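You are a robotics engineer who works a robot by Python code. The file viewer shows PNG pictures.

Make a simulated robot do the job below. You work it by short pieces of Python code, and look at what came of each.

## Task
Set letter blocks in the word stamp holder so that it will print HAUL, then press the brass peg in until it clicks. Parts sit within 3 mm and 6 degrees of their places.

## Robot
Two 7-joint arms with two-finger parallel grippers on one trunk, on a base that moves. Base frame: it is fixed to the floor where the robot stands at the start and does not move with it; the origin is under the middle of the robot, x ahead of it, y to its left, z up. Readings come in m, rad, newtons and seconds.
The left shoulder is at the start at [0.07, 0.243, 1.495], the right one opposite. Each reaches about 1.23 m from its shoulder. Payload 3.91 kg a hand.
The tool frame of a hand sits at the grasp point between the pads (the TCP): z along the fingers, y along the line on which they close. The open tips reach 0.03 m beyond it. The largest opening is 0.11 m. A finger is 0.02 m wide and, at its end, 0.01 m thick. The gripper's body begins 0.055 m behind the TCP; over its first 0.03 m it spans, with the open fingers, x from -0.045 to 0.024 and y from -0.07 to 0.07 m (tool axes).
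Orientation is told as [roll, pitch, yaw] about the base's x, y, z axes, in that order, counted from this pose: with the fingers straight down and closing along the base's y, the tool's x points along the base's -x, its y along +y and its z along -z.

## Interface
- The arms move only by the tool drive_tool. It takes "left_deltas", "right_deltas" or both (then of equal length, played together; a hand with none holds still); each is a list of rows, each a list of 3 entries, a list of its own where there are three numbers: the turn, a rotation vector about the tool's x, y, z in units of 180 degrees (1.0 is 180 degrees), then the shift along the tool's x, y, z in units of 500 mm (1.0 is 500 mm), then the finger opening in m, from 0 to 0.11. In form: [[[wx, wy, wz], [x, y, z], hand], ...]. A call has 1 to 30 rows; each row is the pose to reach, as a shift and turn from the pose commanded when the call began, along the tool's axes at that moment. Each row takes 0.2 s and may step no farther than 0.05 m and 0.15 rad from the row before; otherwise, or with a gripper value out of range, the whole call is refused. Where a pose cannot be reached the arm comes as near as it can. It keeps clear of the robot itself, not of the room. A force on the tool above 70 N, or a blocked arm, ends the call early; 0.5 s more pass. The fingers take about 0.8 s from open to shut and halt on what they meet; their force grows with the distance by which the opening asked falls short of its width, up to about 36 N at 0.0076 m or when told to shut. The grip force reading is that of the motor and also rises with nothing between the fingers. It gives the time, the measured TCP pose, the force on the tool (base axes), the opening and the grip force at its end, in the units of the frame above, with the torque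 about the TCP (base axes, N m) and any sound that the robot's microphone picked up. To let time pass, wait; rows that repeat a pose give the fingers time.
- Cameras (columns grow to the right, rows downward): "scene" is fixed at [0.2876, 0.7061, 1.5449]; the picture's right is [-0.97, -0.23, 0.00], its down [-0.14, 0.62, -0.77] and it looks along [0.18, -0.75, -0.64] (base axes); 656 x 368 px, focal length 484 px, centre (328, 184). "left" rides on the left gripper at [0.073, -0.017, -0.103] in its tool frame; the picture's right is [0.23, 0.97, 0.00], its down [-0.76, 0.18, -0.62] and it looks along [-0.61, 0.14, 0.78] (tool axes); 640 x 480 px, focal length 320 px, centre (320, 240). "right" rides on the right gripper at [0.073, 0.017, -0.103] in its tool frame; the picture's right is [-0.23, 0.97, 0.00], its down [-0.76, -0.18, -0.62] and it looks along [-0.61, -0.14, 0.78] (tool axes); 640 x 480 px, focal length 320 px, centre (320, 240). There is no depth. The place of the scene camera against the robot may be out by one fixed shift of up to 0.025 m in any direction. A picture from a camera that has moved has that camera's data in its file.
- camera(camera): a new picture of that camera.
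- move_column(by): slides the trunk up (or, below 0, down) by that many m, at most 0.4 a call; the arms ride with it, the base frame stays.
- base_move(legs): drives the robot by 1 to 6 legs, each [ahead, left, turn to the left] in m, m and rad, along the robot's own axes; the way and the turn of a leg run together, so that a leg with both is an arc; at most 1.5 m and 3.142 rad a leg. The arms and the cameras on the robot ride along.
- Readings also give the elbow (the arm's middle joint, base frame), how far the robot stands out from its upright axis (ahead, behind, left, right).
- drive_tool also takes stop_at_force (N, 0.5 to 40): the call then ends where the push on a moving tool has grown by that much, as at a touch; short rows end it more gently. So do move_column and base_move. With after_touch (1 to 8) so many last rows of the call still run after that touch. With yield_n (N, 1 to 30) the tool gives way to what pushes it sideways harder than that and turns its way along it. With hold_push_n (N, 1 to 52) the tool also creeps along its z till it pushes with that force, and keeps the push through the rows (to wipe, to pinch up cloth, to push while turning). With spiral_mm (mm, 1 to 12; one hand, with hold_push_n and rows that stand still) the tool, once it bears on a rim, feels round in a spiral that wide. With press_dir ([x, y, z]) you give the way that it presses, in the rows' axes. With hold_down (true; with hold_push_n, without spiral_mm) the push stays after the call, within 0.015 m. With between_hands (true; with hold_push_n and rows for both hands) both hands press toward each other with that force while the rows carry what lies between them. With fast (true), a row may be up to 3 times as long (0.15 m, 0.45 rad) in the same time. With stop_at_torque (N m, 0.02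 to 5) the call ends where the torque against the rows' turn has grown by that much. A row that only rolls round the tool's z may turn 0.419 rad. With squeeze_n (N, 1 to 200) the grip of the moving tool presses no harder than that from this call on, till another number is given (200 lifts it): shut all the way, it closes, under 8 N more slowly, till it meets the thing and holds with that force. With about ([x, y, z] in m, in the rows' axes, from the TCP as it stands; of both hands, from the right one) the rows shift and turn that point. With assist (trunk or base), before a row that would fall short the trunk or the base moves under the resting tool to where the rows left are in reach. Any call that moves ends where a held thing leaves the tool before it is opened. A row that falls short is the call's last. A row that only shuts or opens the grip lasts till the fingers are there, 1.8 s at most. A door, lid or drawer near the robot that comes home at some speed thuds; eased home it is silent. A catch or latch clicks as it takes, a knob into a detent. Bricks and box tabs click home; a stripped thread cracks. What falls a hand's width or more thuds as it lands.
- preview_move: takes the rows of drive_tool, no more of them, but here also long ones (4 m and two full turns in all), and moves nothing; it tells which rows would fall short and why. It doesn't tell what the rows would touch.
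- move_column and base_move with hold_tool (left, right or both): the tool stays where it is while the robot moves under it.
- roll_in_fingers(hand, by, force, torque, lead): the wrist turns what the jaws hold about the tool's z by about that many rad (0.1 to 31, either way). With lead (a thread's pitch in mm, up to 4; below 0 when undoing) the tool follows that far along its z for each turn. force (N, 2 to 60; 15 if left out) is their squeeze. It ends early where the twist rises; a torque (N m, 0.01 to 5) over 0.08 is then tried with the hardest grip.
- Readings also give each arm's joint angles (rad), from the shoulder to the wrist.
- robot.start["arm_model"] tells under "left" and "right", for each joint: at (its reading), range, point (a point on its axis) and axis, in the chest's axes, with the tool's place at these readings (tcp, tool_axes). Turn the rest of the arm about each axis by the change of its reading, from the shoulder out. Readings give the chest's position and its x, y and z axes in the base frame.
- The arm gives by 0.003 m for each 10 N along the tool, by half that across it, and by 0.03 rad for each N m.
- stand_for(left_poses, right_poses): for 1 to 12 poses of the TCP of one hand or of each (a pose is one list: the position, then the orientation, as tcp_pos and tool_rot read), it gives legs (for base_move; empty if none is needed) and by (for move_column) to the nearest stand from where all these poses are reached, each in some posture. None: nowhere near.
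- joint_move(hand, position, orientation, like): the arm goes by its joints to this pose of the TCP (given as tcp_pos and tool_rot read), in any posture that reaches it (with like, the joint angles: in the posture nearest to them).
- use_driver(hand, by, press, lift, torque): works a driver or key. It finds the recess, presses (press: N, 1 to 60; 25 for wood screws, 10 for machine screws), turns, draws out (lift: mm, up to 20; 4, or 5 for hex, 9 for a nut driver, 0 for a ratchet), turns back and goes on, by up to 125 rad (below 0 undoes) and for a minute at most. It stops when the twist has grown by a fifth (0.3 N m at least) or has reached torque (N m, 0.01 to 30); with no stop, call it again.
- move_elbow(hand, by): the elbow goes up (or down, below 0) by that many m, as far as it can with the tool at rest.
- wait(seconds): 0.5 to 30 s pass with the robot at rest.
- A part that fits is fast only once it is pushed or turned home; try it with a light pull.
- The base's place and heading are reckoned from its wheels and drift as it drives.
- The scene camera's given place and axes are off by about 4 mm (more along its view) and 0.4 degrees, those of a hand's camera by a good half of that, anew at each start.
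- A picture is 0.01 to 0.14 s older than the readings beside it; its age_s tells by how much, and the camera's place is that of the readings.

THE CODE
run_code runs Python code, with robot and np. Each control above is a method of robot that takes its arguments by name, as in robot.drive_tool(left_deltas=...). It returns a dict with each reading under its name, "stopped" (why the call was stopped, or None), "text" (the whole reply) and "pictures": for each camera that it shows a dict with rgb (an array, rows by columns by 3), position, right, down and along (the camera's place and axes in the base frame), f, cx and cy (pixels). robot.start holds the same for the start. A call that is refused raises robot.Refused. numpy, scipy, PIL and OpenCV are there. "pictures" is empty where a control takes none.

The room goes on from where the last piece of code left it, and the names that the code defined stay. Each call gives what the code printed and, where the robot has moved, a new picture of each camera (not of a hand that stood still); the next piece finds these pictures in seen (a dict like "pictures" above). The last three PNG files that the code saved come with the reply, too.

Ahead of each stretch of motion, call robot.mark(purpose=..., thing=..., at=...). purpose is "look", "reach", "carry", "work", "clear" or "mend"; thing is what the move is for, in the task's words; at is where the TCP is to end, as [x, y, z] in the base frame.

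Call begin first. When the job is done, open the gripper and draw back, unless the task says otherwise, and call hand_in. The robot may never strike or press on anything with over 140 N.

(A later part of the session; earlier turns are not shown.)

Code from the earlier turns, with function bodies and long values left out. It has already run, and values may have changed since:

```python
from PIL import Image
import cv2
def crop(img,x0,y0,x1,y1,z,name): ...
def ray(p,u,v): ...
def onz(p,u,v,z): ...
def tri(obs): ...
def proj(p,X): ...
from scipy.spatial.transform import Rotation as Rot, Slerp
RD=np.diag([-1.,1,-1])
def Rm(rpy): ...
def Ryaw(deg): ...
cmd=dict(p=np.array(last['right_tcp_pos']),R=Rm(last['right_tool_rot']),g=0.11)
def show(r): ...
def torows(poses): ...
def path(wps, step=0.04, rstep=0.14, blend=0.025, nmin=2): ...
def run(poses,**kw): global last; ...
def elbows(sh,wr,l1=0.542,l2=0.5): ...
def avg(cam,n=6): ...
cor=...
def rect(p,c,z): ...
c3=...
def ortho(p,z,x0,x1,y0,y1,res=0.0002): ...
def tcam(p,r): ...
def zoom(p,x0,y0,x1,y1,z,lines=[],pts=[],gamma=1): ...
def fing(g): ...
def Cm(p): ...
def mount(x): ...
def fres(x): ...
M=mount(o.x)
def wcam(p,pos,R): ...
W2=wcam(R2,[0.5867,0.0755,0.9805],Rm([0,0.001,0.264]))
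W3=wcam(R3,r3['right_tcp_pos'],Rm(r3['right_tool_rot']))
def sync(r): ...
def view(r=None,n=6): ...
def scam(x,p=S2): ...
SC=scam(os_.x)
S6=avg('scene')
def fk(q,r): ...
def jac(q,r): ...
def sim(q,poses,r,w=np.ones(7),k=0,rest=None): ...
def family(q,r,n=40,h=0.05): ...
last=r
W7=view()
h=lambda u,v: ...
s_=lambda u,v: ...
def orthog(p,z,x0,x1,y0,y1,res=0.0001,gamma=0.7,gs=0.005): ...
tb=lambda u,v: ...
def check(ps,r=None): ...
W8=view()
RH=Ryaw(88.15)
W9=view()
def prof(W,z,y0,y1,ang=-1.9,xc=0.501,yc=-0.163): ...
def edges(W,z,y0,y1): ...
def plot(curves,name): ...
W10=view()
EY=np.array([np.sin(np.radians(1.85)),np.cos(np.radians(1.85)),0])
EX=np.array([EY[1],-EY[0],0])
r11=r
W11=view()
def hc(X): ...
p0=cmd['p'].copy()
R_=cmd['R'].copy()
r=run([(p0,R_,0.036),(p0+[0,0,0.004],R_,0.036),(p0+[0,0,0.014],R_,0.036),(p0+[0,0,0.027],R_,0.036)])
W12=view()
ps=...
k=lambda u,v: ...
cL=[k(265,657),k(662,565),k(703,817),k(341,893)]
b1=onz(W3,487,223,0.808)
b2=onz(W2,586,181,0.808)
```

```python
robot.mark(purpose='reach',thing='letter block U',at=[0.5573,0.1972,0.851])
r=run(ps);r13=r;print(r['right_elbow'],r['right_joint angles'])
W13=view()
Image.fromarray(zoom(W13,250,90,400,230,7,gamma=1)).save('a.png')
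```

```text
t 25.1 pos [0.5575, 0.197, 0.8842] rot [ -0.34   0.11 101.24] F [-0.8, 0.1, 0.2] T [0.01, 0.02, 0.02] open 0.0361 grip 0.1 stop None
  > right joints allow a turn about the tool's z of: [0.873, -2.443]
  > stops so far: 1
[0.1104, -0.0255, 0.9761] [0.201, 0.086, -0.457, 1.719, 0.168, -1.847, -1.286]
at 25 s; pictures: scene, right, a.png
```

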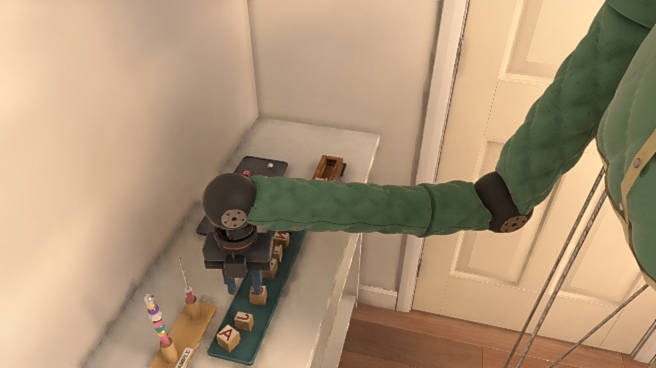

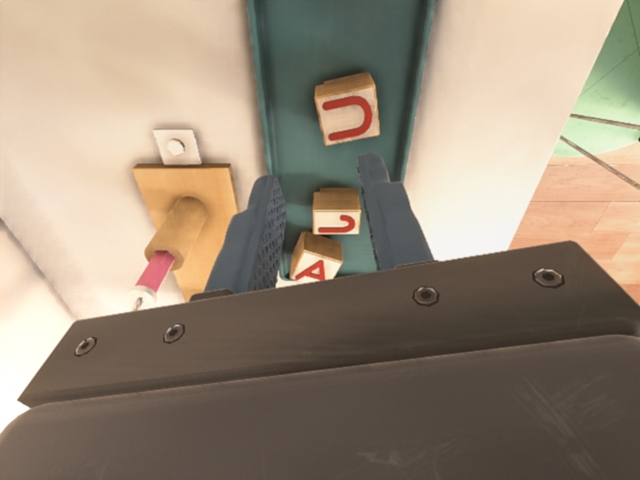

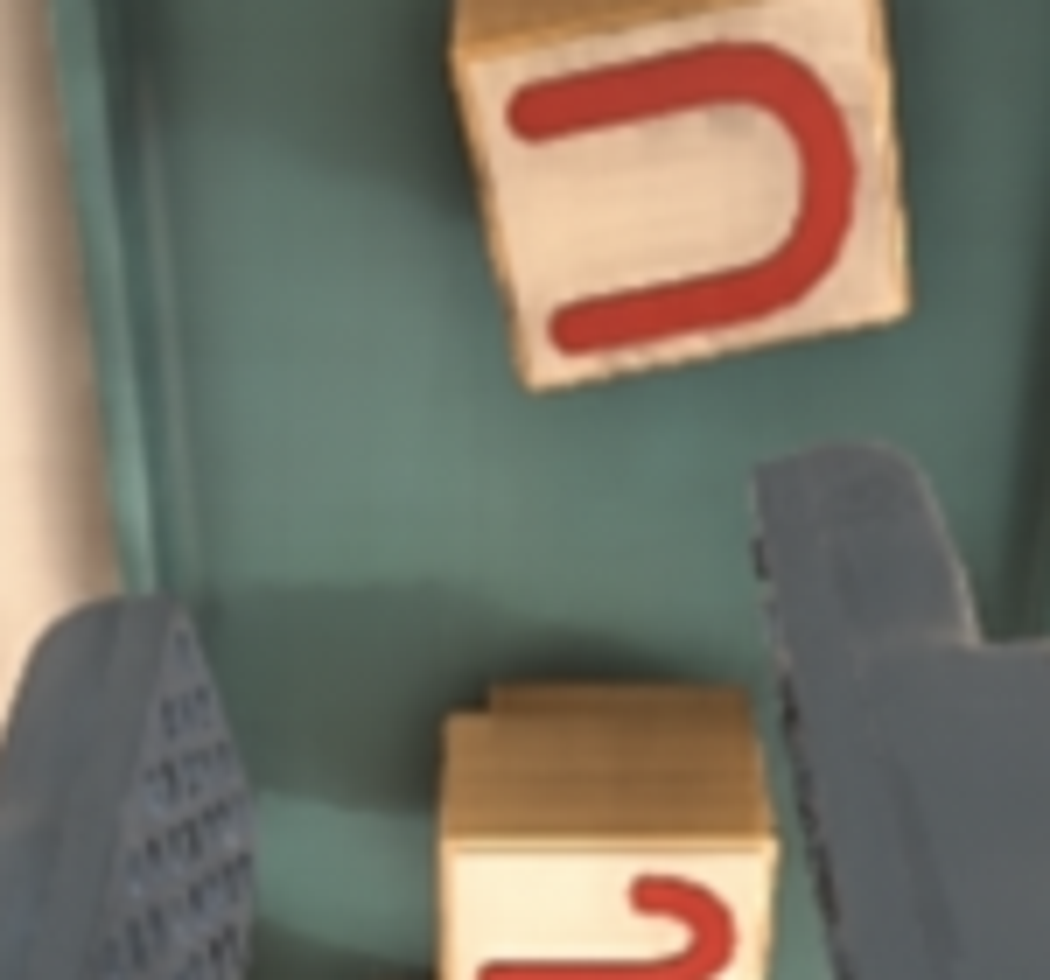

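```python
k=lambda u,v:(250+u/7,90+v/7)
cU=[k(449,55),k(882,-25),k(911,314),k(528,393)]
for z in (0.828,0.830,0.832): print(rect(W13,cU,z)[1:])
print('J',rect(W13,[(312.5,210),(361,209.5),(359,234),(313,233.5)],0.83)[1:],rect(W2,cor['J'],0.83)[1:])
S13=avg('scene')
Image.fromarray(np.hstack([zoom(S,200,200,320,368,5) for S in (S6,S13)])).save('a.png')
Image.fromarray(zoom(W13,290,60,400,160,9)).save('b.png')
print(r13['text'])
```

```text
(array([0.5432, 0.1753, 0.828 ]), array([0.0289, 0.023 , 0.0281, 0.0241]), array([-171.9005,   99.4504,   10.3967,  -78.6352]))
(array([0.5434, 0.1747, 0.83  ]), array([0.0285, 0.0227, 0.0277, 0.0238]), array([-171.9005,   99.4504,   10.3967,  -78.6352]))
(array([0.5435, 0.174 , 0.832 ]), array([0.0282, 0.0224, 0.0274, 0.0235]), array([-171.9005,   99.4504,   10.3967,  -78.6352]))
J (array([0.5494, 0.2361, 0.83  ]), array([0.0282, 0.018 , 0.0284, 0.0173]), array([179.1508,  88.7101,  -2.2727, -91.7364])) (array([0.5488, 0.2347, 0.83  ]), array([0.018 , 0.0279, 0.0174, 0.0272]), array([  89.4567,   -1.18  ,  -92.7867, -179.9103]))
time_s: 25.1
left_tcp_pos: [0.6248, 0.6651, 1.132]
left_tool_rot: [-0.002, 0.001, -0.005]
left_wrist_force: [0.4, -0.5, -0.4]
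left_ft_torque: [0.01, 0.02, 0.01]
left_opening: 0.1099
left_gripper_force: 0.1
left_joint angles: [0.796, 1.051, -0.895, 1.854, 1.216, -1.639, 0.663]
left_elbow: [0.1999, 0.9401, 1.3085]
right_tcp_pos: [0.5575, 0.197, 0.8842]
right_tool_rot: [-0.006, 0.002, 1.767]
right_wrist_force: [-0.8, 0.1, 0.2]
right_ft_torque: [0.01, 0.02, 0.02]
right_opening: 0.0361
right_gripper_force: 0.1
right_joint angles: [0.201, 0.086, -0.457, 1.719, 0.168, -1.847, -1.286]
right_elbow: [0.1104, -0.0255, 0.9761]
right joints allow a turn about the tool's z of: [0.873, -2.443]
trunk travel left (down, up): [-0.94, 0.0]
robot x, y, heading: [-0.096, 0.2435, -0.005]
stands out: [0.777, 0.27, 0.799, 0.346]
chest position: [-0.0859, 0.2507, 1.4949]
chest axes: [[1.0, -0.0044, -0.0075], [0.0044, 1.0, -0.0036], [0.0076, 0.0035, 1.0]]
stops so far: 1
at 25 s; pictures: a.png, b.png
```

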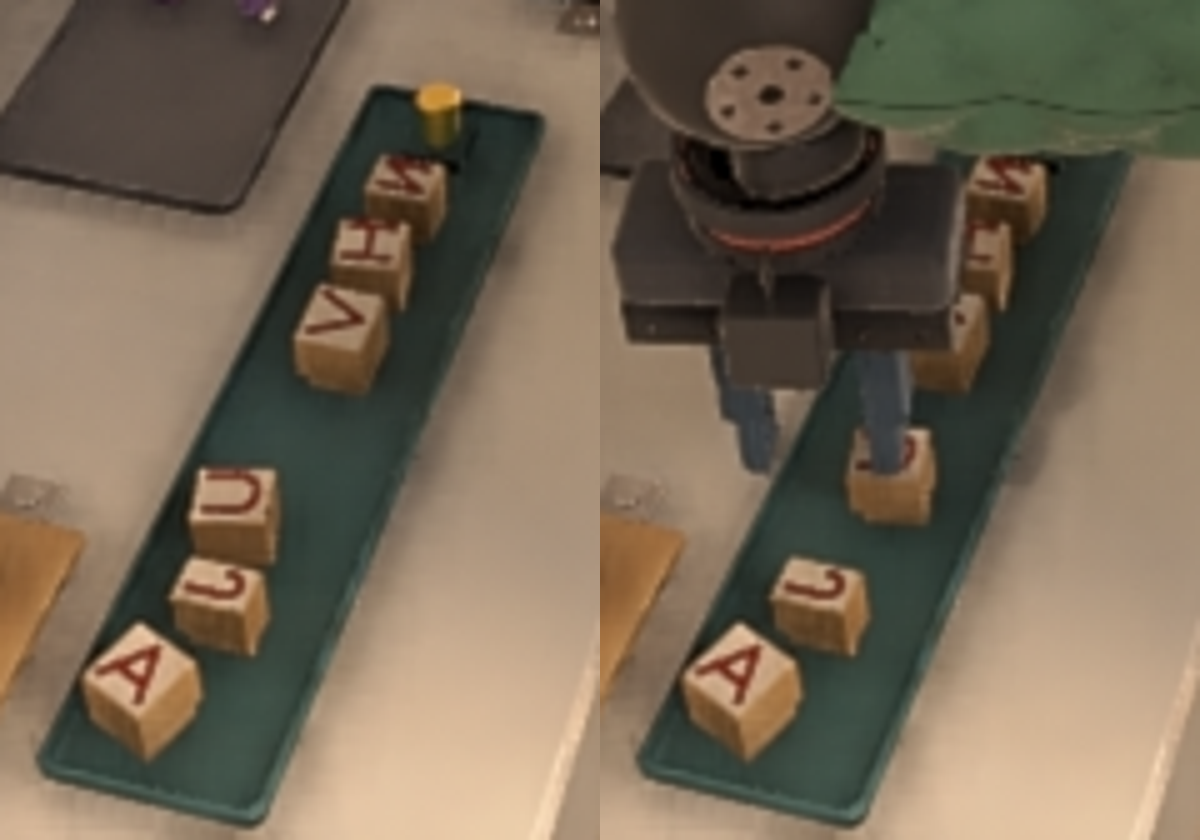

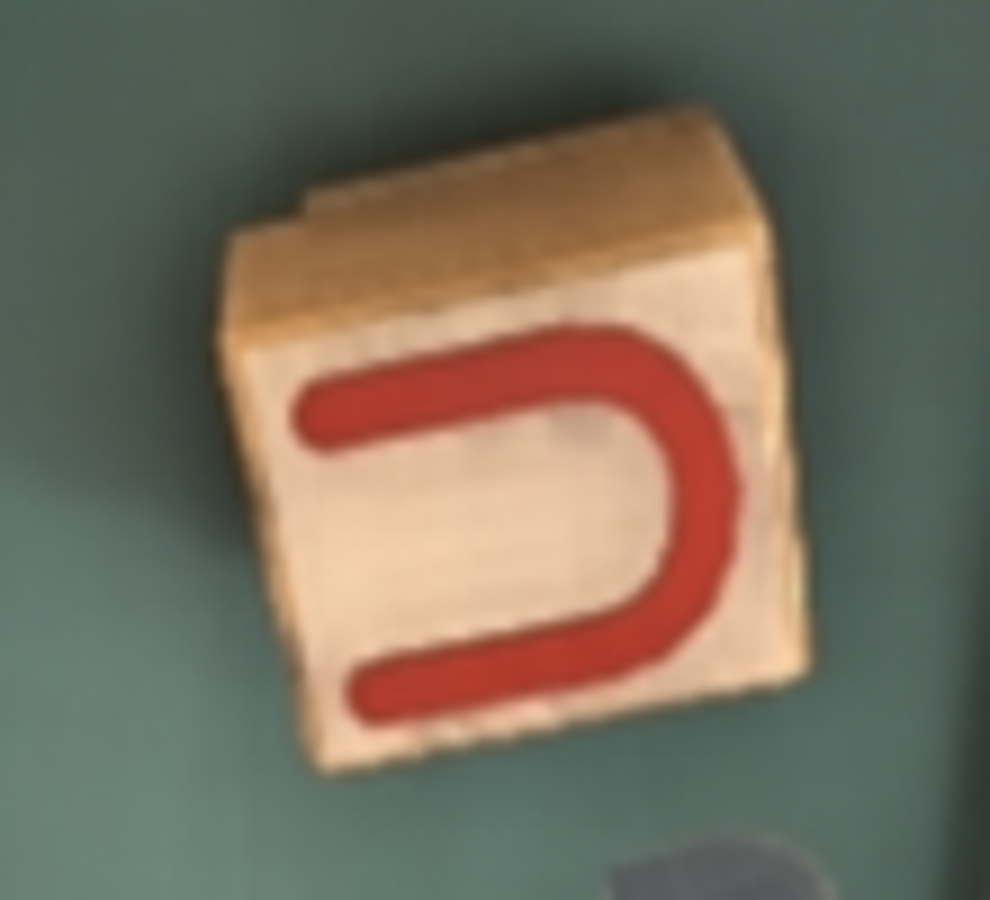

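```python
def redc(W,X,z,rad=0.018):
    im=ortho(W,z,X[0]-rad,X[0]+rad,X[1]-rad,X[1]+rad,0.0002).astype(float)
    m=(im[...,0]>2.2*im[...,1])&(im[...,0]>70);i,j=np.nonzero(m)
    return np.array([X[0]+rad-(i.mean()+.5)*0.0002,X[1]+rad-(j.mean()+.5)*0.0002]),m.sum()
sync(r13);U=np.array([0.5434,0.1747,0.83]);RU=Ryaw(100.2)
c0=redc(W13,U,0.8315)
robot.mark(purpose='reach',thing='letter block U',at=[0.5434,0.1747,0.85])
r=run(check(path([([0.5434,0.1747,0.871],RU,0.036)],step=0.014)))
W14=view();c1=redc(W14,U,0.8315);print(c0,c1)
if np.linalg.norm(c1[0]-c0[0])<0.002:
    sync(r);U[:2]+=c1[0]-c0[0]
    r=run(check(path([([U[0],U[1],0.863],RU,0.036),([U[0],U[1],0.849],RU,0.036)],step=0.008)),stop_at_force=5)
    if not r['stopped']:
        r=run([(cmd['p'],cmd['R'],0.0)],squeeze_n=20)
        W15=view();r15=r
        Image.fromarray(zoom(W15,265,110,375,230,9,gamma=0.9)).save('a.png')
```

```text
elbow y range -0.038 -0.026 end [ 0.0994 -0.0383  0.971 ] q [ 0.18  0.11 -0.44  1.71  0.18 -1.82 -1.29] margin [1.33 0.49 2.11 0.8  2.69 0.17 1.71]
t 26.5 pos [0.5432, 0.1745, 0.8708] rot [  0.34  -0.29 100.44] F [-0.1, 0.4, -0.1] T [-0.02, 0.03, -0.02] open 0.0361 grip 0.1 stop None
  > right joints allow a turn about the tool's z of: [0.873, -2.443]
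  > stops so far: 1
(array([0.5424, 0.1743]), np.int64(3622)) (array([0.5336, 0.1665]), np.int64(2240))
at 27 s; pictures: scene, right
```

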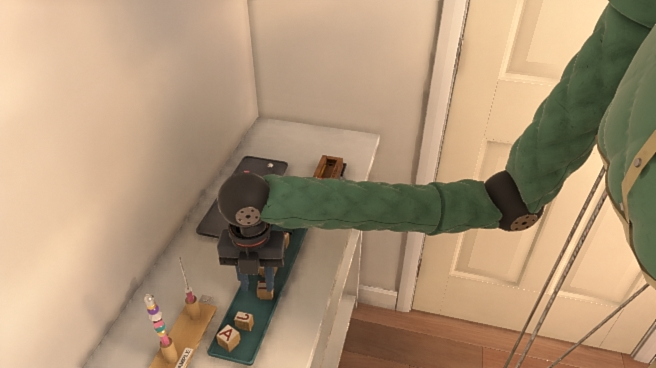

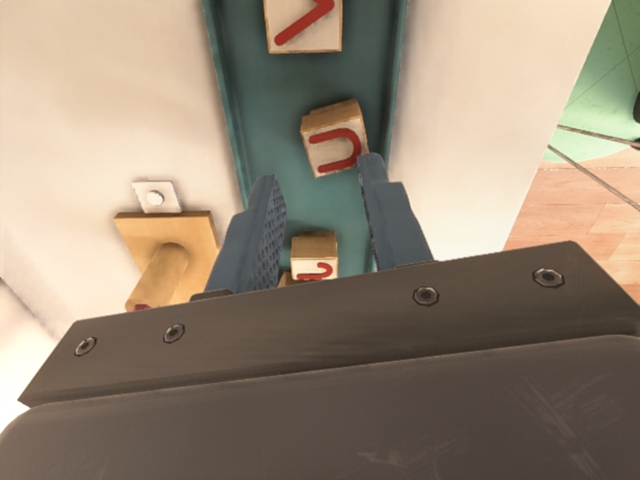

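```python
import time
r14=r
U=np.array([0.535,0.164,0.83])
print(redc(W14,U,0.8315))
for i in range(3):
    time.sleep(0.7);W=view(r14,2);print(redc(W,U,0.8315))
W14=view(r14)
Image.fromarray(zoom(W14,285,90,395,190,9)).save('b.png')
```

```text
(array([0.5336, 0.1622]), np.int64(3884))
(array([0.5336, 0.1621]), np.int64(3885))
(array([0.5336, 0.1622]), np.int64(3891))
(array([0.5336, 0.1621]), np.int64(3870))
at 27 s; pictures: b.png
```

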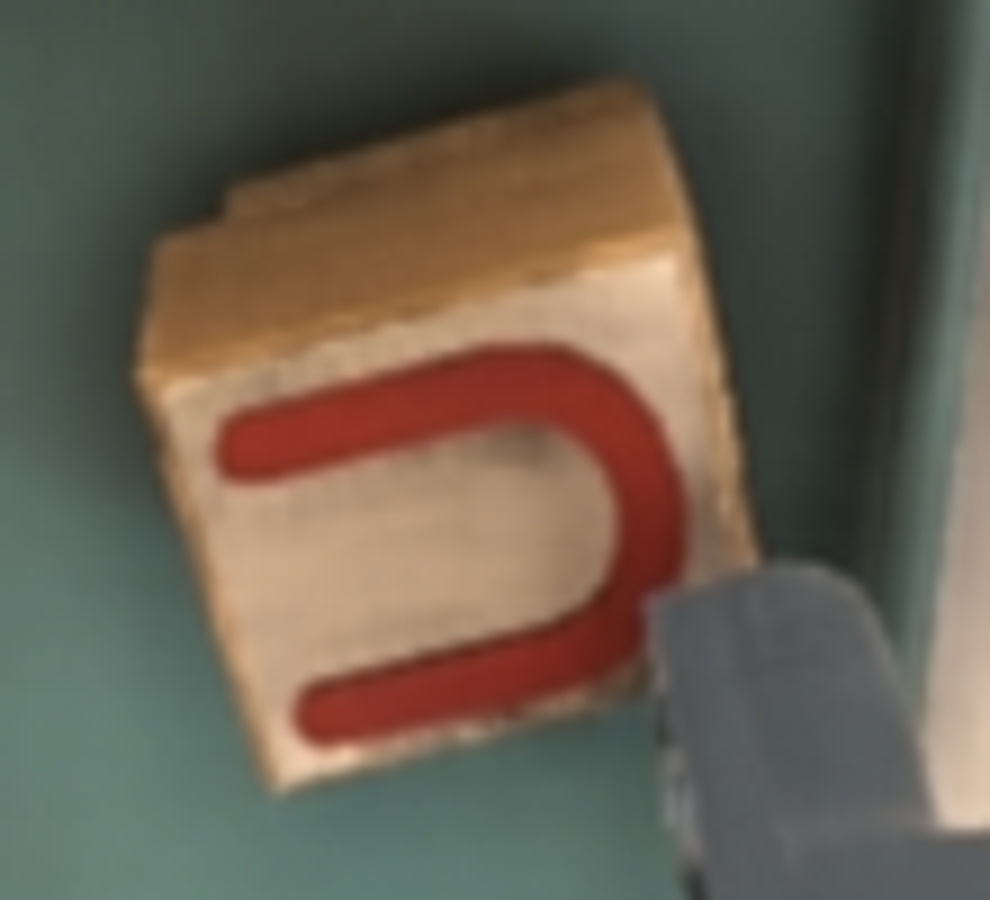

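```python
k=lambda u,v:(285+u/9,90+v/9)
X=np.array([onz(W14,*k(*a),0.83) for a in [(135,378),(693,228),(766,565),(640,703),(277,797)]]);print(X)
ang=lambda d:np.degrees(np.arctan2(d[1],d[0]))
an=[ang(X[0]-X[1])+90,ang(X[2]-X[1]),ang(X[4]-X[3])+90,ang(X[4]-X[0])];U=(X[1]+X[4])/2;print(an,U)
RU=Ryaw(np.mean(an));c0=redc(W14,U,0.8315);sync(r14)
robot.mark(purpose='reach',thing='letter block U',at=[U[0],U[1],0.85])
r=run(check(path([([U[0],U[1],0.867],RU,0.036)],step=0.012)))
W15=view();c1=redc(W15,U,0.8315);print(c0,c1)
if np.linalg.norm(c1[0]-c0[0])<0.0025:
    sync(r);U[:2]+=c1[0]-c0[0]
    r=run(check(path([([U[0],U[1],0.862],RU,0.036),([U[0],U[1],0.849],RU,0.036)],step=0.008)),stop_at_force=5)
    if not r['stopped']:
        r=run([(cmd['p'],cmd['R'],0.0)],squeeze_n=20)
        W15=view();r15=r
        Image.fromarray(zoom(W15,265,110,375,230,9,gamma=0.9)).save('a.png')
```

```text
[[0.551  0.1537 0.83  ]
 [0.5233 0.1476 0.83  ]
 [0.5189 0.1651 0.83  ]
 [0.5253 0.1727 0.83  ]
 [0.5452 0.1774 0.83  ]]
[np.float64(102.24166482016795), np.float64(104.1723165902062), np.float64(103.20412595683207), np.float64(103.78466180267917)] [0.5343 0.1625 0.83  ]
elbow y range -0.051 -0.039 end [ 0.0898 -0.0509  0.9702] q [ 0.16  0.13 -0.44  1.73  0.19 -1.82 -1.34] margin [1.31 0.51 2.13 0.78 2.67 0.18 1.66]
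t 27.4 pos [0.5361, 0.1618, 0.8665] rot [ -0.11   0.06 103.08] F [0.4, -0.5, -0.1] T [0.04, 0.02, 0.0] open 0.0361 grip 0.1 stop None
  > right joints allow a turn about the tool's z of: [1.047, -2.443]
  > stops so far: 1
(array([0.5336, 0.1621]), np.int64(3889)) (array([0.5336, 0.1599]), np.int64(3763))
elbow y range -0.053 -0.053 end [ 0.0869 -0.0531  0.9693] q [ 0.15  0.13 -0.44  1.7   0.19 -1.78 -1.34] margin [1.31 0.53 2.12 0.79 2.67 0.2  1.66]
t 28.6 pos [0.5343, 0.1614, 0.8486] rot [  0.     0.   103.59] F [0.4, 0.4, -0.4] T [0.0, 0.01, -0.01] open 0.0361 grip 0.0 stop None
  > right joints allow a turn about the tool's z of: [1.047, -2.269]
  > stops so far: 1
t 29.7 pos [0.5346, 0.1613, 0.8481] rot [  0.17   0.11 103.65] F [-0.7, -0.1, -0.6] T [0.02, 0.03, -0.02] open 0.0273 grip 17.5 stop None
  > right joints allow a turn about the tool's z of: [1.047, -2.269]
  > stops so far: 1
at 30 s; pictures: scene, right, a.png
```

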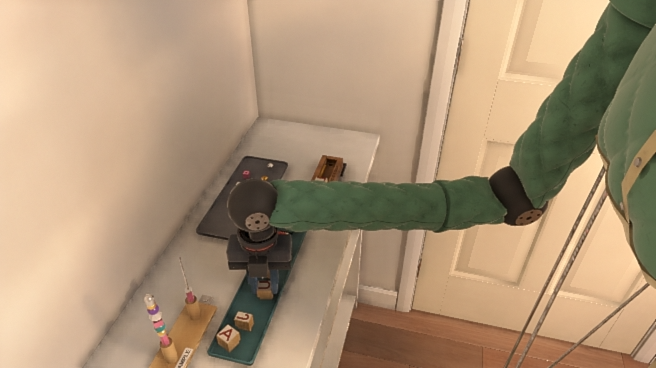

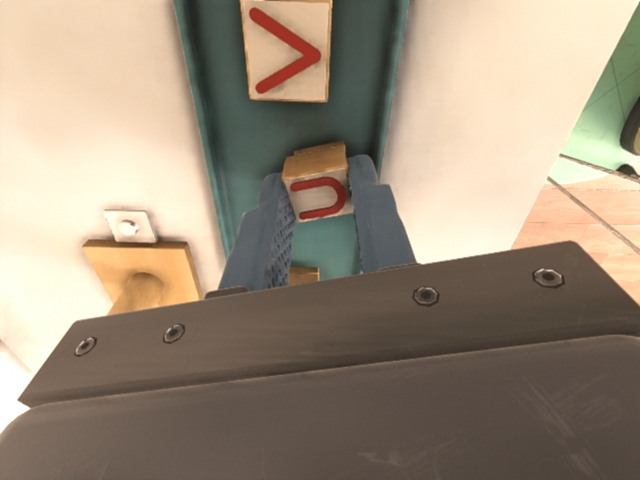

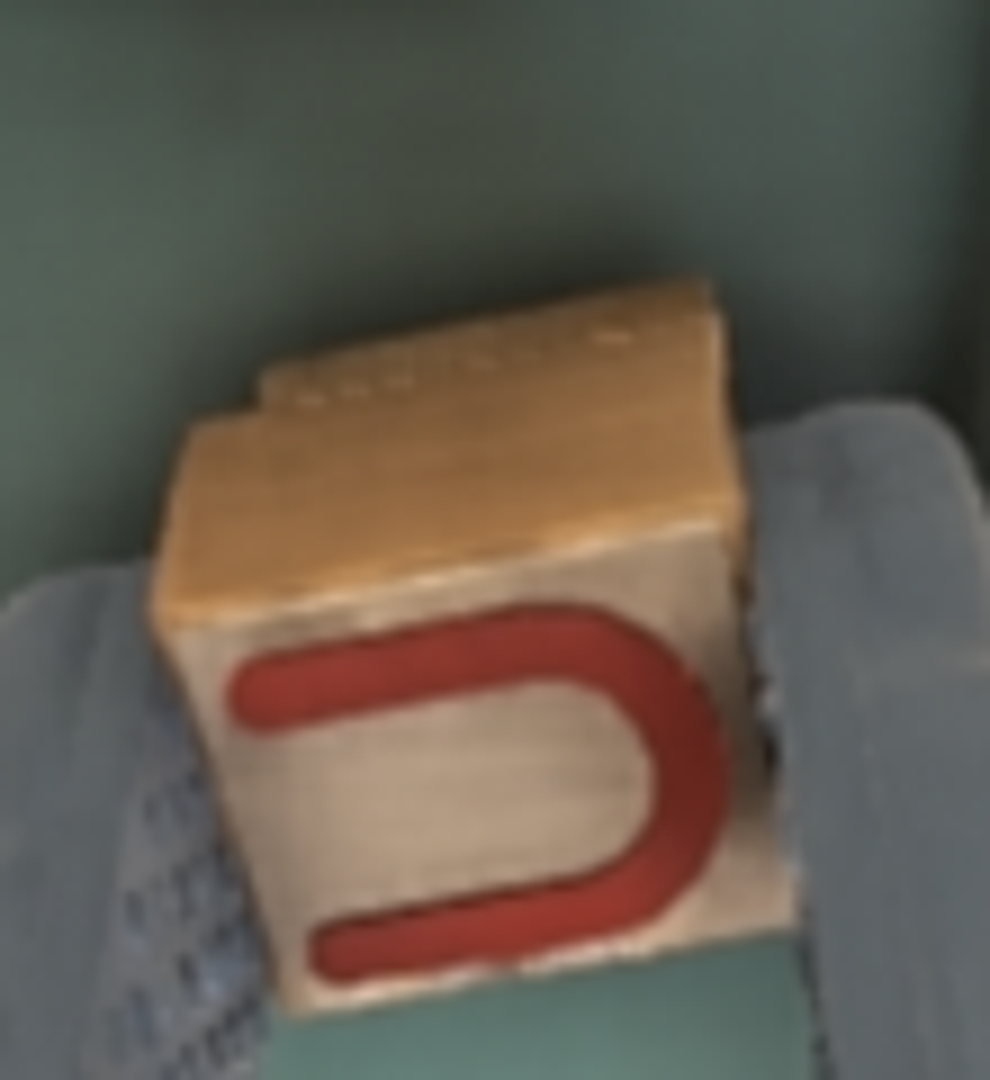

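```python
t9=lambda u,v:(265+u/9,110+v/9)
for z in (0.018,0.019):
    X,m,l,a=rect(M,[t9(150,608),t9(748,495),t9(806,922),t9(288,1019)],z);print(z,m,l,a,X[:,0],onz(M,*t9(708,280),z+0.028))
def HP(s,t,z): return np.array([0.501,-0.163,z])+EX*s/1000+EY*t/1000
def hstrip(W,s0,s1,t0,t1,z=0.826,res=0.1):
    s=np.arange(s1,s0,-res);t=np.arange(t1,t0,-res)
    X=np.array([0.501,-0.163,z])+s[:,None,None]*EX/1000+t[None,:,None]*EY/1000
    uv=(proj(W,X)-0.5).astype(np.float32)
    return cv2.remap(W['rgb'],uv[...,0],uv[...,1],cv2.INTER_CUBIC)
def hloc(W,ref,t0,t1):
    # where the holder shows in view W against the reference view (mm), and rim height in W's frame
    ya,yb=-0.163+t0/1000,-0.163+max(t0+12,min(t1,-28))/1000
    w=edges(W,0.826,ya,yb)[1];z=W['position'][2]-(W['position'][2]-0.826)*57.05/w
    T=hstrip(ref[0],-28,-17,t0,t1,ref[1])[...,0];I=hstrip(W,-33,-12,t0-6,t1+6,z)[...,0]
    c=cv2.matchTemplate(I,T,cv2.TM_CCOEFF_NORMED);i,j=np.unravel_index(c.argmax(),c.shape)
    return dict(s=edges(W,z,ya,yb)[0],dt=round((60-j)*0.1,2),z=round(z,4),q=round(float(c.max()),2))
REF=(W12,0.826)
for W in (W7,W8,W9,W10,W11,W12): print(hloc(W,REF,-44,-14))
sync(r15);p0=cmd['p'].copy()
robot.mark(purpose='carry',thing='letter block U',at=HP(0,-20.5,0.861).tolist())
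ps=check(path([(p0+[0,0,0.037],cmd['R'],0),(p0+[-0.004,-0.025,0.062],Ryaw(102),0),(HP(3,10,0.912),Ryaw(89),0),(HP(0,-22.5,0.897),RH,0)],step=0.033))
r=run(ps);r16=r;print(r['right_elbow'])
W16=view();print(hloc(W16,REF,-55,-25))
```

```text
0.018 [0.0008 0.0003 0.018 ] [0.028  0.0235 0.027  0.024 ] [  91.4271 -177.0772  -89.7954    0.2784] [ 0.013   0.0123 -0.0111 -0.011 ] [0.0114 0.0142 0.046 ]
0.019 [0.0002 0.0002 0.019 ] [0.0283 0.0237 0.0272 0.0242] [  91.4271 -177.0772  -89.7954    0.2784] [ 0.0125  0.0118 -0.0118 -0.0117] [0.011  0.0141 0.047 ]
{'s': -0.97, 'dt': np.float64(-0.2), 'z': np.float64(0.8258), 'q': 0.98}
{'s': 0.0, 'dt': np.float64(0.7), 'z': np.float64(0.8259), 'q': 0.98}
{'s': -0.32, 'dt': np.float64(0.9), 'z': np.float64(0.8257), 'q': 0.97}
{'s': -0.12, 'dt': np.float64(1.6), 'z': np.float64(0.826), 'q': 0.97}
{'s': 0.38, 'dt': np.float64(1.5), 'z': np.float64(0.8261), 'q': 0.97}
{'s': 0.93, 'dt': np.float64(0.1), 'z': np.float64(0.8256), 'q': 1.0}
elbow y range -0.217 -0.054 end [ 0.008  -0.2167  1.0018] q [ 0.    0.42  0.01  1.83  0.43 -1.81 -1.44] margin [1.15 0.53 2.12 0.63 2.43 0.11 1.56]
t 32.9 pos [0.4987, -0.1861, 0.896] rot [-0.06 -0.06 87.83] F [0.0, -0.6, -0.1] T [-0.01, -0.02, 0.01] open 0.0272 grip 17.2 stop None
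  > right joints allow a turn about the tool's z of: [2.094, -2.094]
  > stops so far: 1
[-0.0007, -0.2181, 1.0042]
{'s': 0.48, 'dt': np.float64(1.5), 'z': np.float64(0.8255), 'q': 0.98}
at 33 s; pictures: scene, right
```

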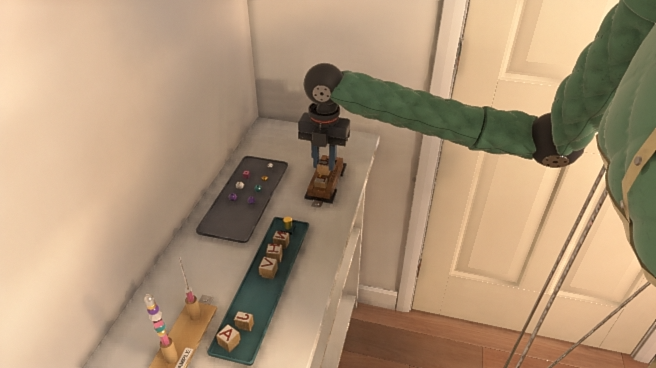

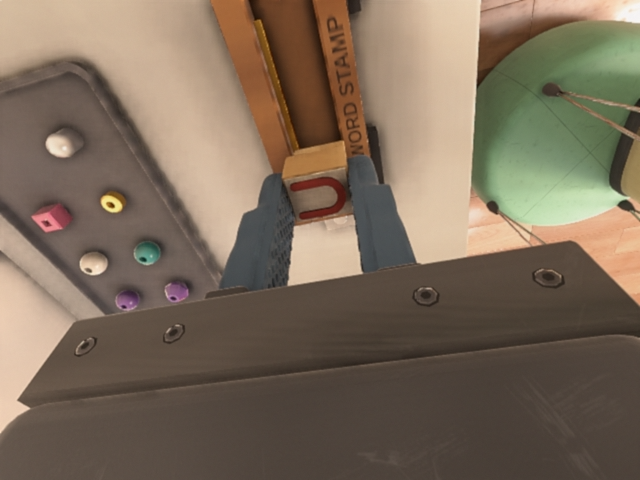

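```python
def seat(r,loc,tface,far,bot,t0,t1,ref,gap=1.5):
    # tface: near face of the last block (reference frame, mm); far: held block's far face from the TCP (mm); bot: its bottom under the TCP
    sync(r);t=tface+loc['dt']-far-gap-0.7;z=cmd['p'][2]
    r=run(check(path([(HP(loc['s']+0.3,t,z-0.004),RH,0),(HP(loc['s']+0.3,t,loc['z']+0.002+bot),RH,0)],step=0.006)),stop_at_force=5)
    if r['stopped']: return r,view()
    W=view();loc=hloc(W,ref,t0,t1);print(loc,hc(r['right_tcp_pos']))
    sync(r);t=tface+loc['dt']-far-gap;z=cmd['p'][2]
    r=run(check(path([(HP(loc['s']+0.3,t,z-0.003),RH,0),(HP(loc['s']+0.3,t,loc['z']-0.015+bot),RH,0)],step=0.003)),stop_at_force=6)
    W=view();loc=hloc(W,ref,t0,t1);print(loc,hc(r['right_tcp_pos']),'bottom under rim',loc['z']-r['right_tcp_pos'][2]+bot,'gap',tface+loc['dt']-far-hc(r['right_tcp_pos'])[1])
    return r,W
r,W17=seat(r16,hloc(W16,REF,-55,-25),-9.1,11.8,0.0465,-55,-28,REF);r17=r
Image.fromarray(zoom(W17,260,90,385,250,6,gamma=0.7)).save('a.png')
```

```text
elbow y range -0.219 -0.215 end [ 0.0057 -0.2154  0.9992] q [-0.    0.41 -0.01  1.79  0.42 -1.77 -1.45] margin [1.15 0.81 2.56 0.69 2.43 0.2  1.56]
t 34.6 pos [0.4999, -0.1846, 0.8732] rot [-0.06  0.   88.29] F [1.2, 0.1, 0.2] T [0.02, -0.02, 0.01] open 0.0272 grip 17.2 stop None
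  > right joints allow a turn about the tool's z of: [2.094, -2.094]
  > stops so far: 1
{'s': 0.53, 'dt': np.float64(2.2), 'z': np.float64(0.8253), 'q': 0.79} [ -0.4 -21.6]
elbow y range -0.213 -0.21 end [ 0.0038 -0.2099  0.9969] q [-0.01  0.4  -0.01  1.76  0.41 -1.74 -1.46] margin [1.15 0.8  2.55 0.72 2.45 0.24 1.55]
t 36.4 pos [0.5014, -0.1831, 0.8624] rot [ 0.06  0.11 88.29] F [-1.5, -1.3, 0.6] T [-0.1, 0.05, 0.05] open 0.0272 grip 17.6 stop stopped in row 7 (right hand): the force on the tool changed by as much as was asked; the commanded pose now lies on the row's line, as far along as the tool got
  > right joints allow a turn about the tool's z of: [2.094, -2.094]
  > stops so far: 1
  > stopped in row 7 (right hand): the force on the tool changed by as much as was asked; the commanded pose now lies on the row's line, as far along as the tool got
{'s': 1.2, 'dt': np.float64(2.1), 'z': np.float64(0.8262), 'q': 0.68} [  1.  -20.1] bottom under rim 0.01029999999999999 gap 1.3000000000000007
at 36 s; pictures: scene, right, a.png
```

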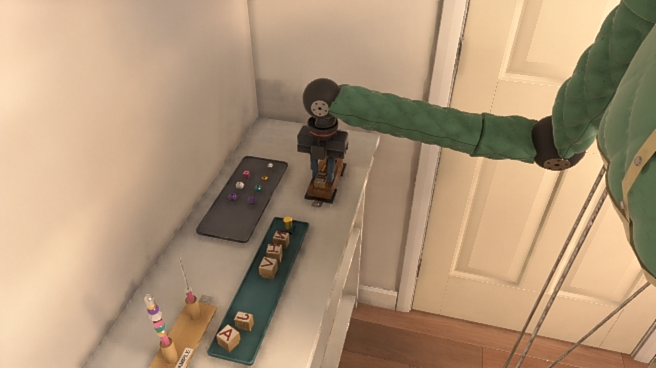

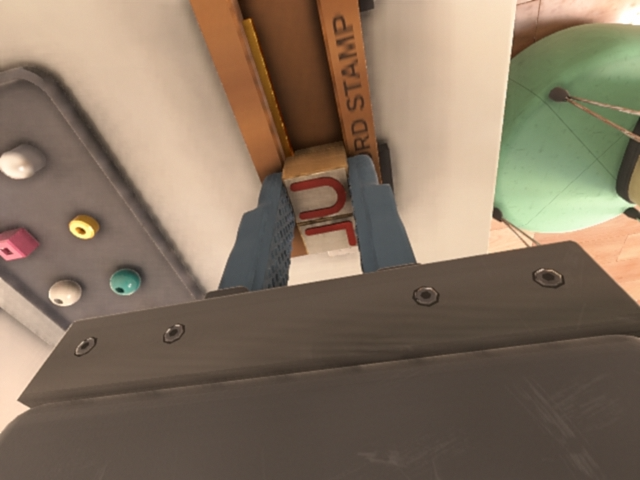

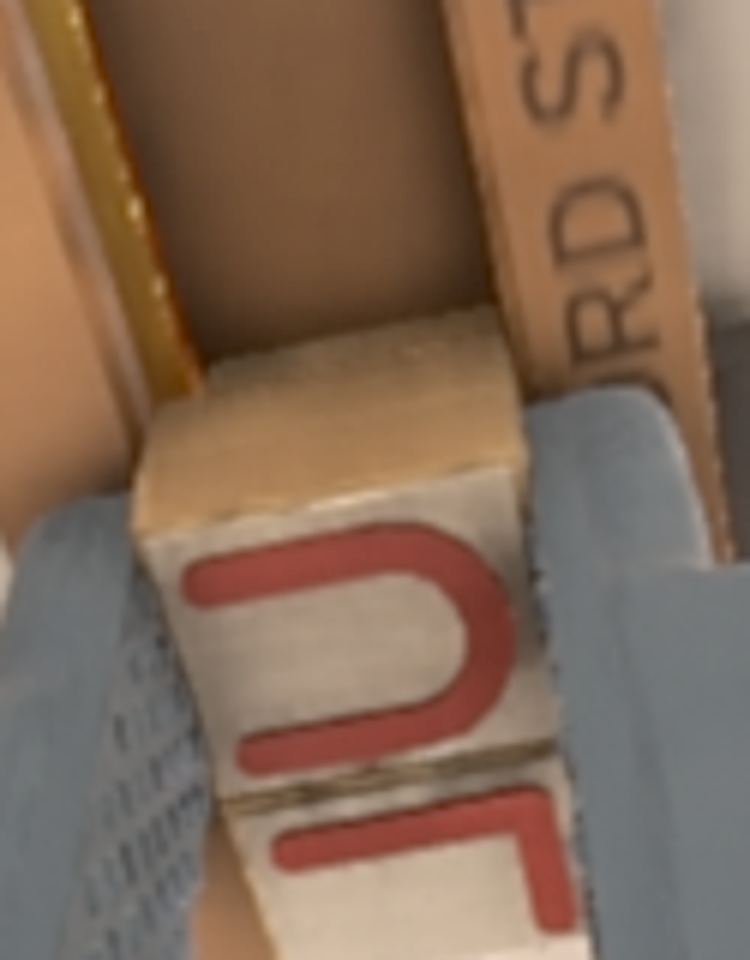

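```python
def snug(r,d=0.004):
    sync(r);return run(check(path([(cmd['p']+EY*d,cmd['R'],0)],step=0.0012)),stop_at_force=4)
def release(r,thing,g=0.036):
    sync(r);p0=cmd['p'].copy();R_=cmd['R'].copy()
    robot.mark(purpose='clear',thing=thing,at=(p0+[0,0,0.03]).tolist())
    return run([(p0,R_,g),(p0+[0,0,0.004],R_,g),(p0+[0,0,0.015],R_,g),(p0+[0,0,0.03],R_,g)])
r=snug(r17)
r=release(r,'letter block U');r18=r
W18=view();S18=avg('scene');print(hloc(W18,REF,-55,-28))
def hview(W,z,t0,t1,s0=-32,s1=32):
    im=hstrip(W,s0,s1,t0,t1,z);im=(255*(im/255.)**0.75).astype(np.uint8).copy()
    for t in range(int(np.ceil(t0/5)*5),t1,5):
        u=int((t1-t)*10);cv2.line(im,(u,0),(u,12),(0,0,255),1);cv2.putText(im,str(t),(u-12,24),0,0.38,(0,0,255),1)
    for s in range(-30,31,5):
        v=int((s1-s)*10);cv2.line(im,(0,v),(12,v),(0,0,255),1);cv2.putText(im,str(s),(14,v+4),0,0.38,(0,0,255),1)
    return im
Image.fromarray(hview(W18,0.842,-95,30)).save('a.png')
Image.fromarray(np.hstack([zoom(S,200,200,320,368,5) for S in (S6,S18)])).save('b.png')
```

```text
elbow y range -0.212 -0.21 end [ 0.0052 -0.2104  0.997 ] q [-0.    0.4  -0.02  1.78  0.4  -1.75 -1.45] margin [1.15 0.8  2.55 0.74 2.45 0.26 1.55]
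t 37.6 pos [0.5014, -0.1828, 0.8626] rot [ 0.06  0.52 88.41] F [-0.3, -1.7, -0.4] T [-0.04, 0.0, -0.01] open 0.0272 grip 17.9 stop stopped in row 3 (right hand): the force on the tool changed by as much as was asked; the commanded pose now lies on the row's line, as far along as the tool got
  > right joints allow a turn about the tool's z of: [2.094, -2.094]
  > stops so far: 1
  > stopped in row 3 (right hand): the force on the tool changed by as much as was asked; the commanded pose now lies on the row's line, as far along as the tool got
t 39.1 pos [0.4999, -0.1832, 0.8937] rot [-0.17 -0.11 88.41] F [-0.3, 0.3, 0.2] T [0.0, 0.02, -0.01] open 0.0362 grip 0.1 stop None
  > right joints allow a turn about the tool's z of: [2.094, -2.094]
  > stops so far: 1
{'s': 1.08, 'dt': np.float64(1.3), 'z': np.float64(0.8267), 'q': 0.93}
at 39 s; pictures: scene, right, a.png, b.png
```

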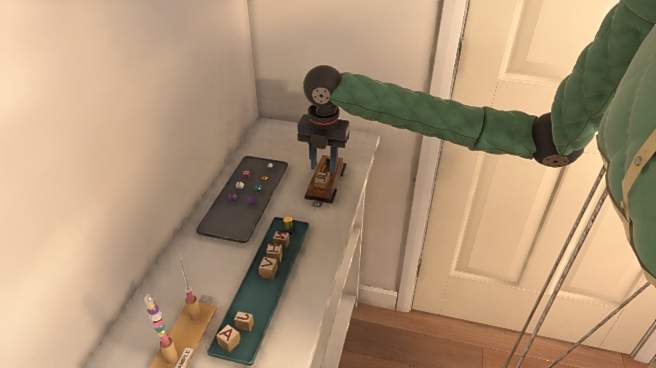

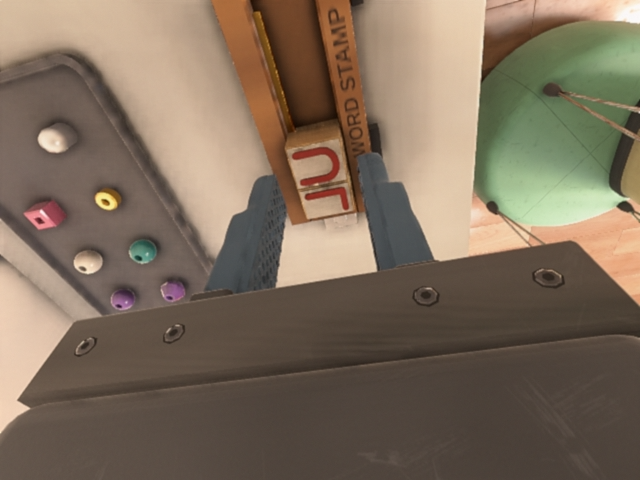

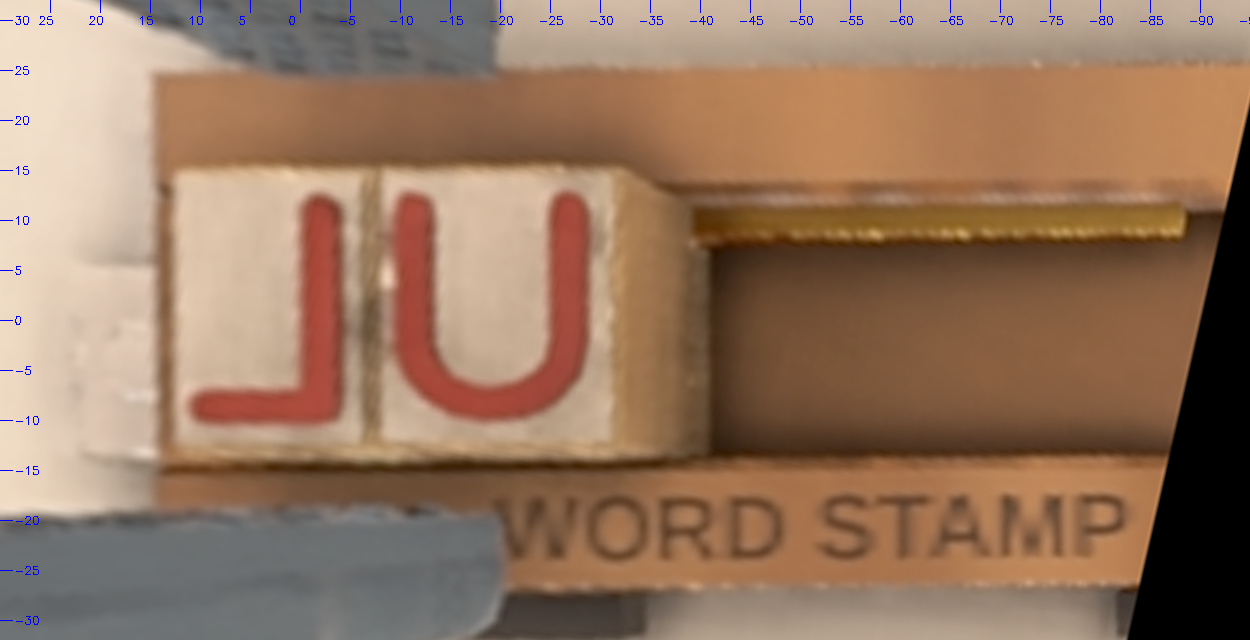

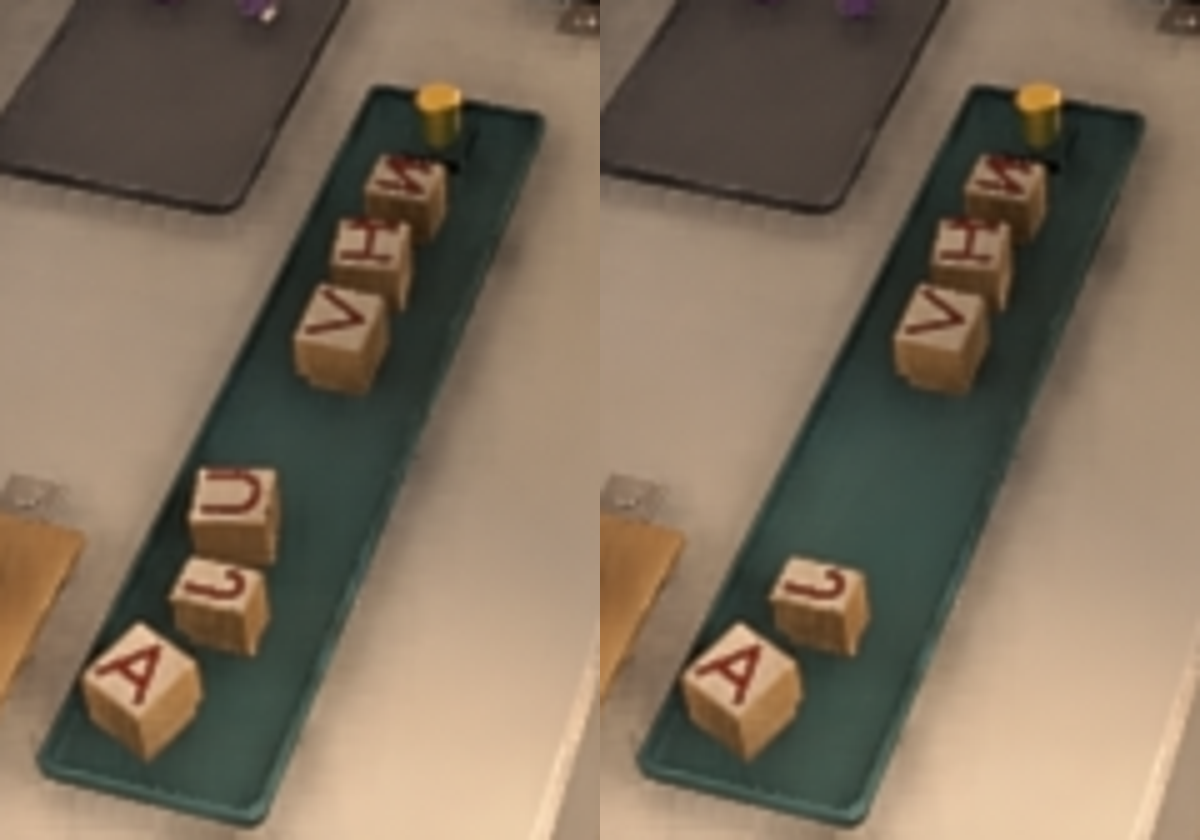

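```python
REF2=(W18,0.8267)
sync(r18);RA=Ryaw(-23.5);A=np.array([0.5626,0.2745,0.83])
psA=check(path([([0.503,-0.15,0.912],Ryaw(80),0.033),([0.540,0.215,0.908],Ryaw(-18),0.033),([A[0],A[1],0.882],RA,0.033)],step=0.04)))
print(len(psA),robot.preview_move(right_deltas=torows(psA))['text'])
def ik(q,p,R,r):
    return sim(q,[(np.array(p),R,0)]*4,r)[-1][0]
qA=sim(r18['right_joint angles'],psA,r18)[-1][0]
for i,qq,e in family(qA,r18,5,0.15): print(i,qq.round(2),e.round(3))
def clear(ps):
    out=[]
    for post,top in (([0.649,0.238],0.96),([0.652,0.328],0.975)):
        m=9
        for p,R,g in ps:
            d=R.T@(np.array(post+[p[2]])-p)
            m=min(m,np.hypot(max(-0.045-d[0],d[0]-0.03,0),max(abs(d[1])-0.07,0)))
        out.append(round(m,3))
    return out
print(clear(psA))
```

```text
Traceback (most recent call last):
  File "code41", line 4
    psA=check(path([([0.503,-0.15,0.912],Ryaw(80),0.033),([0.540,0.215,0.908],Ryaw(-18),0.033),([A[0],A[1],0.882],RA,0.033)],step=0.04)))
                                                                                                                                        ^
SyntaxError: unmatched ')'
at 39 s; pictures: none, as the robot has not moved
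```

```python
REF2=(W18,0.8267)
sync(r18);RA=Ryaw(-23.5);A=np.array([0.5626,0.2745,0.83])
psA=check(path([([0.503,-0.15,0.912],Ryaw(80),0.033),([0.540,0.215,0.908],Ryaw(-18),0.033),([A[0],A[1],0.882],RA,0.033)],step=0.04))
print(len(psA),robot.preview_move(right_deltas=torows(psA))['text'])
def ik(q,p,R,r):
    return sim(q,[(np.array(p),R,0)]*4,r)[-1][0]
qA=sim(r18['right_joint angles'],psA,r18)[-1][0]
for i,qq,e in family(qA,r18,5,0.15): print(i,qq.round(2),e.round(3))
def clear(ps):
    out=[]
    for post,top in (([0.649,0.238],0.96),([0.652,0.328],0.975)):
        m=9
        for p,R,g in ps:
            d=R.T@(np.array(post+[p[2]])-p)
            m=min(m,np.hypot(max(-0.045-d[0],d[0]-0.03,0),max(abs(d[1])-0.07,0)))
        out.append(round(m,3))
    return out
print(clear(psA))
```

```text
elbow y range -0.206 0.255 end [0.0644 0.2545 1.0261] q [ 0.12 -0.49 -0.03  1.6  -0.49 -1.73  0.42] margin [ 1.16 -0.09  2.53  0.63  2.37  0.07  1.63]
17 every row is in reach
-5 [ 0.19 -0.83  0.39  1.6  -0.84 -1.5   0.12] [0.079 0.388 1.133]
-4 [ 0.16 -0.76  0.3   1.6  -0.78 -1.55  0.17] [0.072 0.366 1.109]
-3 [ 0.14 -0.7   0.21  1.6  -0.71 -1.6   0.23] [0.067 0.342 1.086]
-2 [ 0.13 -0.63  0.13  1.6  -0.64 -1.65  0.29] [0.064 0.314 1.064]
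-1 [ 0.12 -0.56  0.05  1.6  -0.57 -1.69  0.35] [0.063 0.285 1.044]
1 [ 0.12 -0.42 -0.1   1.6  -0.41 -1.76  0.48] [0.068 0.223 1.011]
2 [ 0.13 -0.35 -0.17  1.6  -0.33 -1.79  0.56] [0.075 0.19  0.999]
3 [ 0.15 -0.28 -0.24  1.6  -0.24 -1.81  0.63] [0.083 0.158 0.989]
4 [ 0.17 -0.21 -0.3   1.6  -0.16 -1.82  0.71] [0.093 0.126 0.983]
5 [ 0.19 -0.15 -0.37  1.6  -0.07 -1.83  0.78] [0.105 0.094 0.979]
[np.float64(0.048), np.float64(0.021)]
at 39 s; pictures: scene
```

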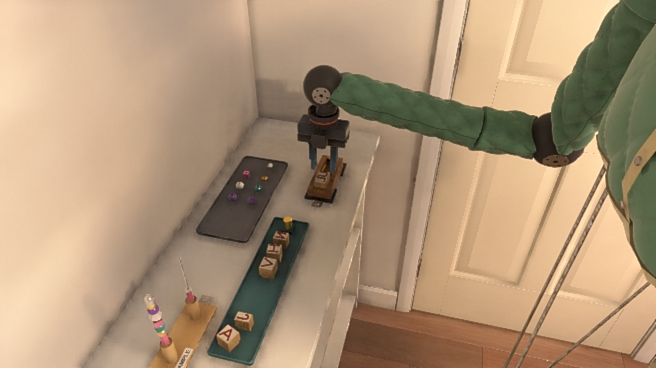

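```python
def posture(p,R,ey,r):
    sync(r);q=sim(r['right_joint angles'],path([(p,R,0)]),r)[-1][0]
    f=family(q,r,40,0.06);f=[a for a in f if a[2][2]<1.15];return min(f,key=lambda a:abs(a[2][1]-ey))[1]
def jpath(q1,r):
    qa=np.array(r['right_joint angles']);off=np.array(r['right_tcp_pos'])-fk(qa,r)[0];ps=[]
    for s in np.linspace(0,1,11):
        p,R,pts,_=fk(qa+(q1-qa)*s,r);ps.append((p+off,R,0));print((p+off).round(3),np.degrees(Rot.from_matrix(R@RD).as_euler('xyz')).round(1),pts[3].round(3))
    print(clear(ps))
def off(r): return np.array(r['right_tcp_pos'])-fk(r['right_joint angles'],r)[0]
pA=np.array([A[0]-0.002,A[1]-0.004,0.897])
qA=posture(pA-off(r18),RA,0.0,r18);print(qA);jpath(qA,r18)
```

```text
[ 0.2677  0.0325 -0.5655  1.6545  0.1761 -1.8632  0.9998]
[ 0.5   -0.183  0.894] [-0.7 -0.3 88.4] [-0.001 -0.222  1.002]
[ 0.51  -0.141  0.882] [ 0.4 -1.  76.7] [ 0.013 -0.201  0.994]
[ 0.52  -0.097  0.873] [ 1.5 -1.  65.1] [ 0.028 -0.179  0.987]
[ 0.529 -0.052  0.866] [ 2.4 -0.6 53.7] [ 0.042 -0.157  0.982]
[ 0.537 -0.006  0.863] [ 2.9  0.  42.4] [ 0.057 -0.134  0.978]
[0.544 0.04  0.862] [ 3.   0.8 31.2] [ 0.072 -0.112  0.975]
[0.55  0.087 0.865] [ 2.6  1.4 20.2] [ 0.087 -0.089  0.974]
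[0.555 0.133 0.869] [2.  1.8 9.2] [ 0.102 -0.066  0.974]
[0.558 0.18  0.876] [ 1.2  1.7 -1.8] [ 0.116 -0.043  0.975]
[0.56  0.225 0.886] [  0.4   1.1 -12.7] [ 0.13  -0.021  0.978]
[0.561 0.27  0.897] [  0.    0.  -23.5] [0.144 0.002 0.982]
[np.float64(0.039), np.float64(0.025)]
at 39 s; pictures: none, as the robot has not moved
```

```python
def jcheck(q1,r,zmin):
    qa=np.array(r['right_joint angles']);o=off(r);F=[fk(qa+(q1-qa)*s,r) for s in np.linspace(0,1,21)]
    z=min(f[0][2]+o[2] for f in F);c=clear([(f[0]+o,f[1],0) for f in F]);e=min(f[2][3][1] for f in F);print('min z',z,'posts',c,'elbow',e)
    assert z>zmin and min(c)>0.022 and e>-0.33
def jmove(p,R,ey,r,zmin):
    global last
    q=posture(np.array(p)-off(r),R,ey,r);jcheck(q,r,zmin)
    r=robot.joint_move(hand='right',position=[float(v) for v in p],orientation=Rot.from_matrix(R@RD).as_euler('xyz').tolist(),like=q.tolist())
    last=r;sync(r);show(r);print(r['right_elbow'],r['right_joint angles'],q.round(3));return r
robot.mark(purpose='reach',thing='letter block A',at=[A[0],A[1],0.85])
sync(r18)
r=run(check(path([([0.503,-0.155,0.91],Ryaw(88),0.034),([0.52,-0.02,0.935],Ryaw(80),0.033)],step=0.04)))
r=jmove([0.558,0.268,0.905],RA,0.0,r,0.895);r19=r
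W19=view();S19=avg('scene')
Image.fromarray(zoom(W19,240,90,400,210,7)).save('a.png')
Image.fromarray(zoom(S19,120,180,320,368,5)).save('b.png')
```

```text
elbow y range -0.214 -0.12 end [ 0.0535 -0.1201  0.9736] q [ 0.09  0.24 -0.15  1.91  0.26 -1.95 -1.16] margin [1.16 0.64 2.41 0.61 2.44 0.06 1.59]
t 40.8 pos [0.5238, -0.0216, 0.933] rot [ 0.11  0.23 79.7 ] F [-0.2, -0.1, -0.3] T [0.02, -0.01, 0.01] open 0.033 grip 0.0 stop None
  > right joints allow a turn about the tool's z of: [1.396, -2.443]
  > stops so far: 1
min z 0.9048375620036578 posts [np.float64(0.043), np.float64(0.028)] elbow -0.12193000906825174
t 45.1 pos [0.5586, 0.267, 0.9052] rot [  0.    -0.11 -23.26] F [-0.2, -1.0, 0.0] T [-0.01, 0.0, 0.01] open 0.033 grip 0.1 stop None
  > stops so far: 1
[0.1393, -0.0022, 0.9824] [0.26, 0.037, -0.555, 1.691, 0.173, -1.88, 0.991] [ 0.266  0.042 -0.569  1.681  0.186 -1.881  1.008]
at 45 s; pictures: scene, right, a.png, b.png
```

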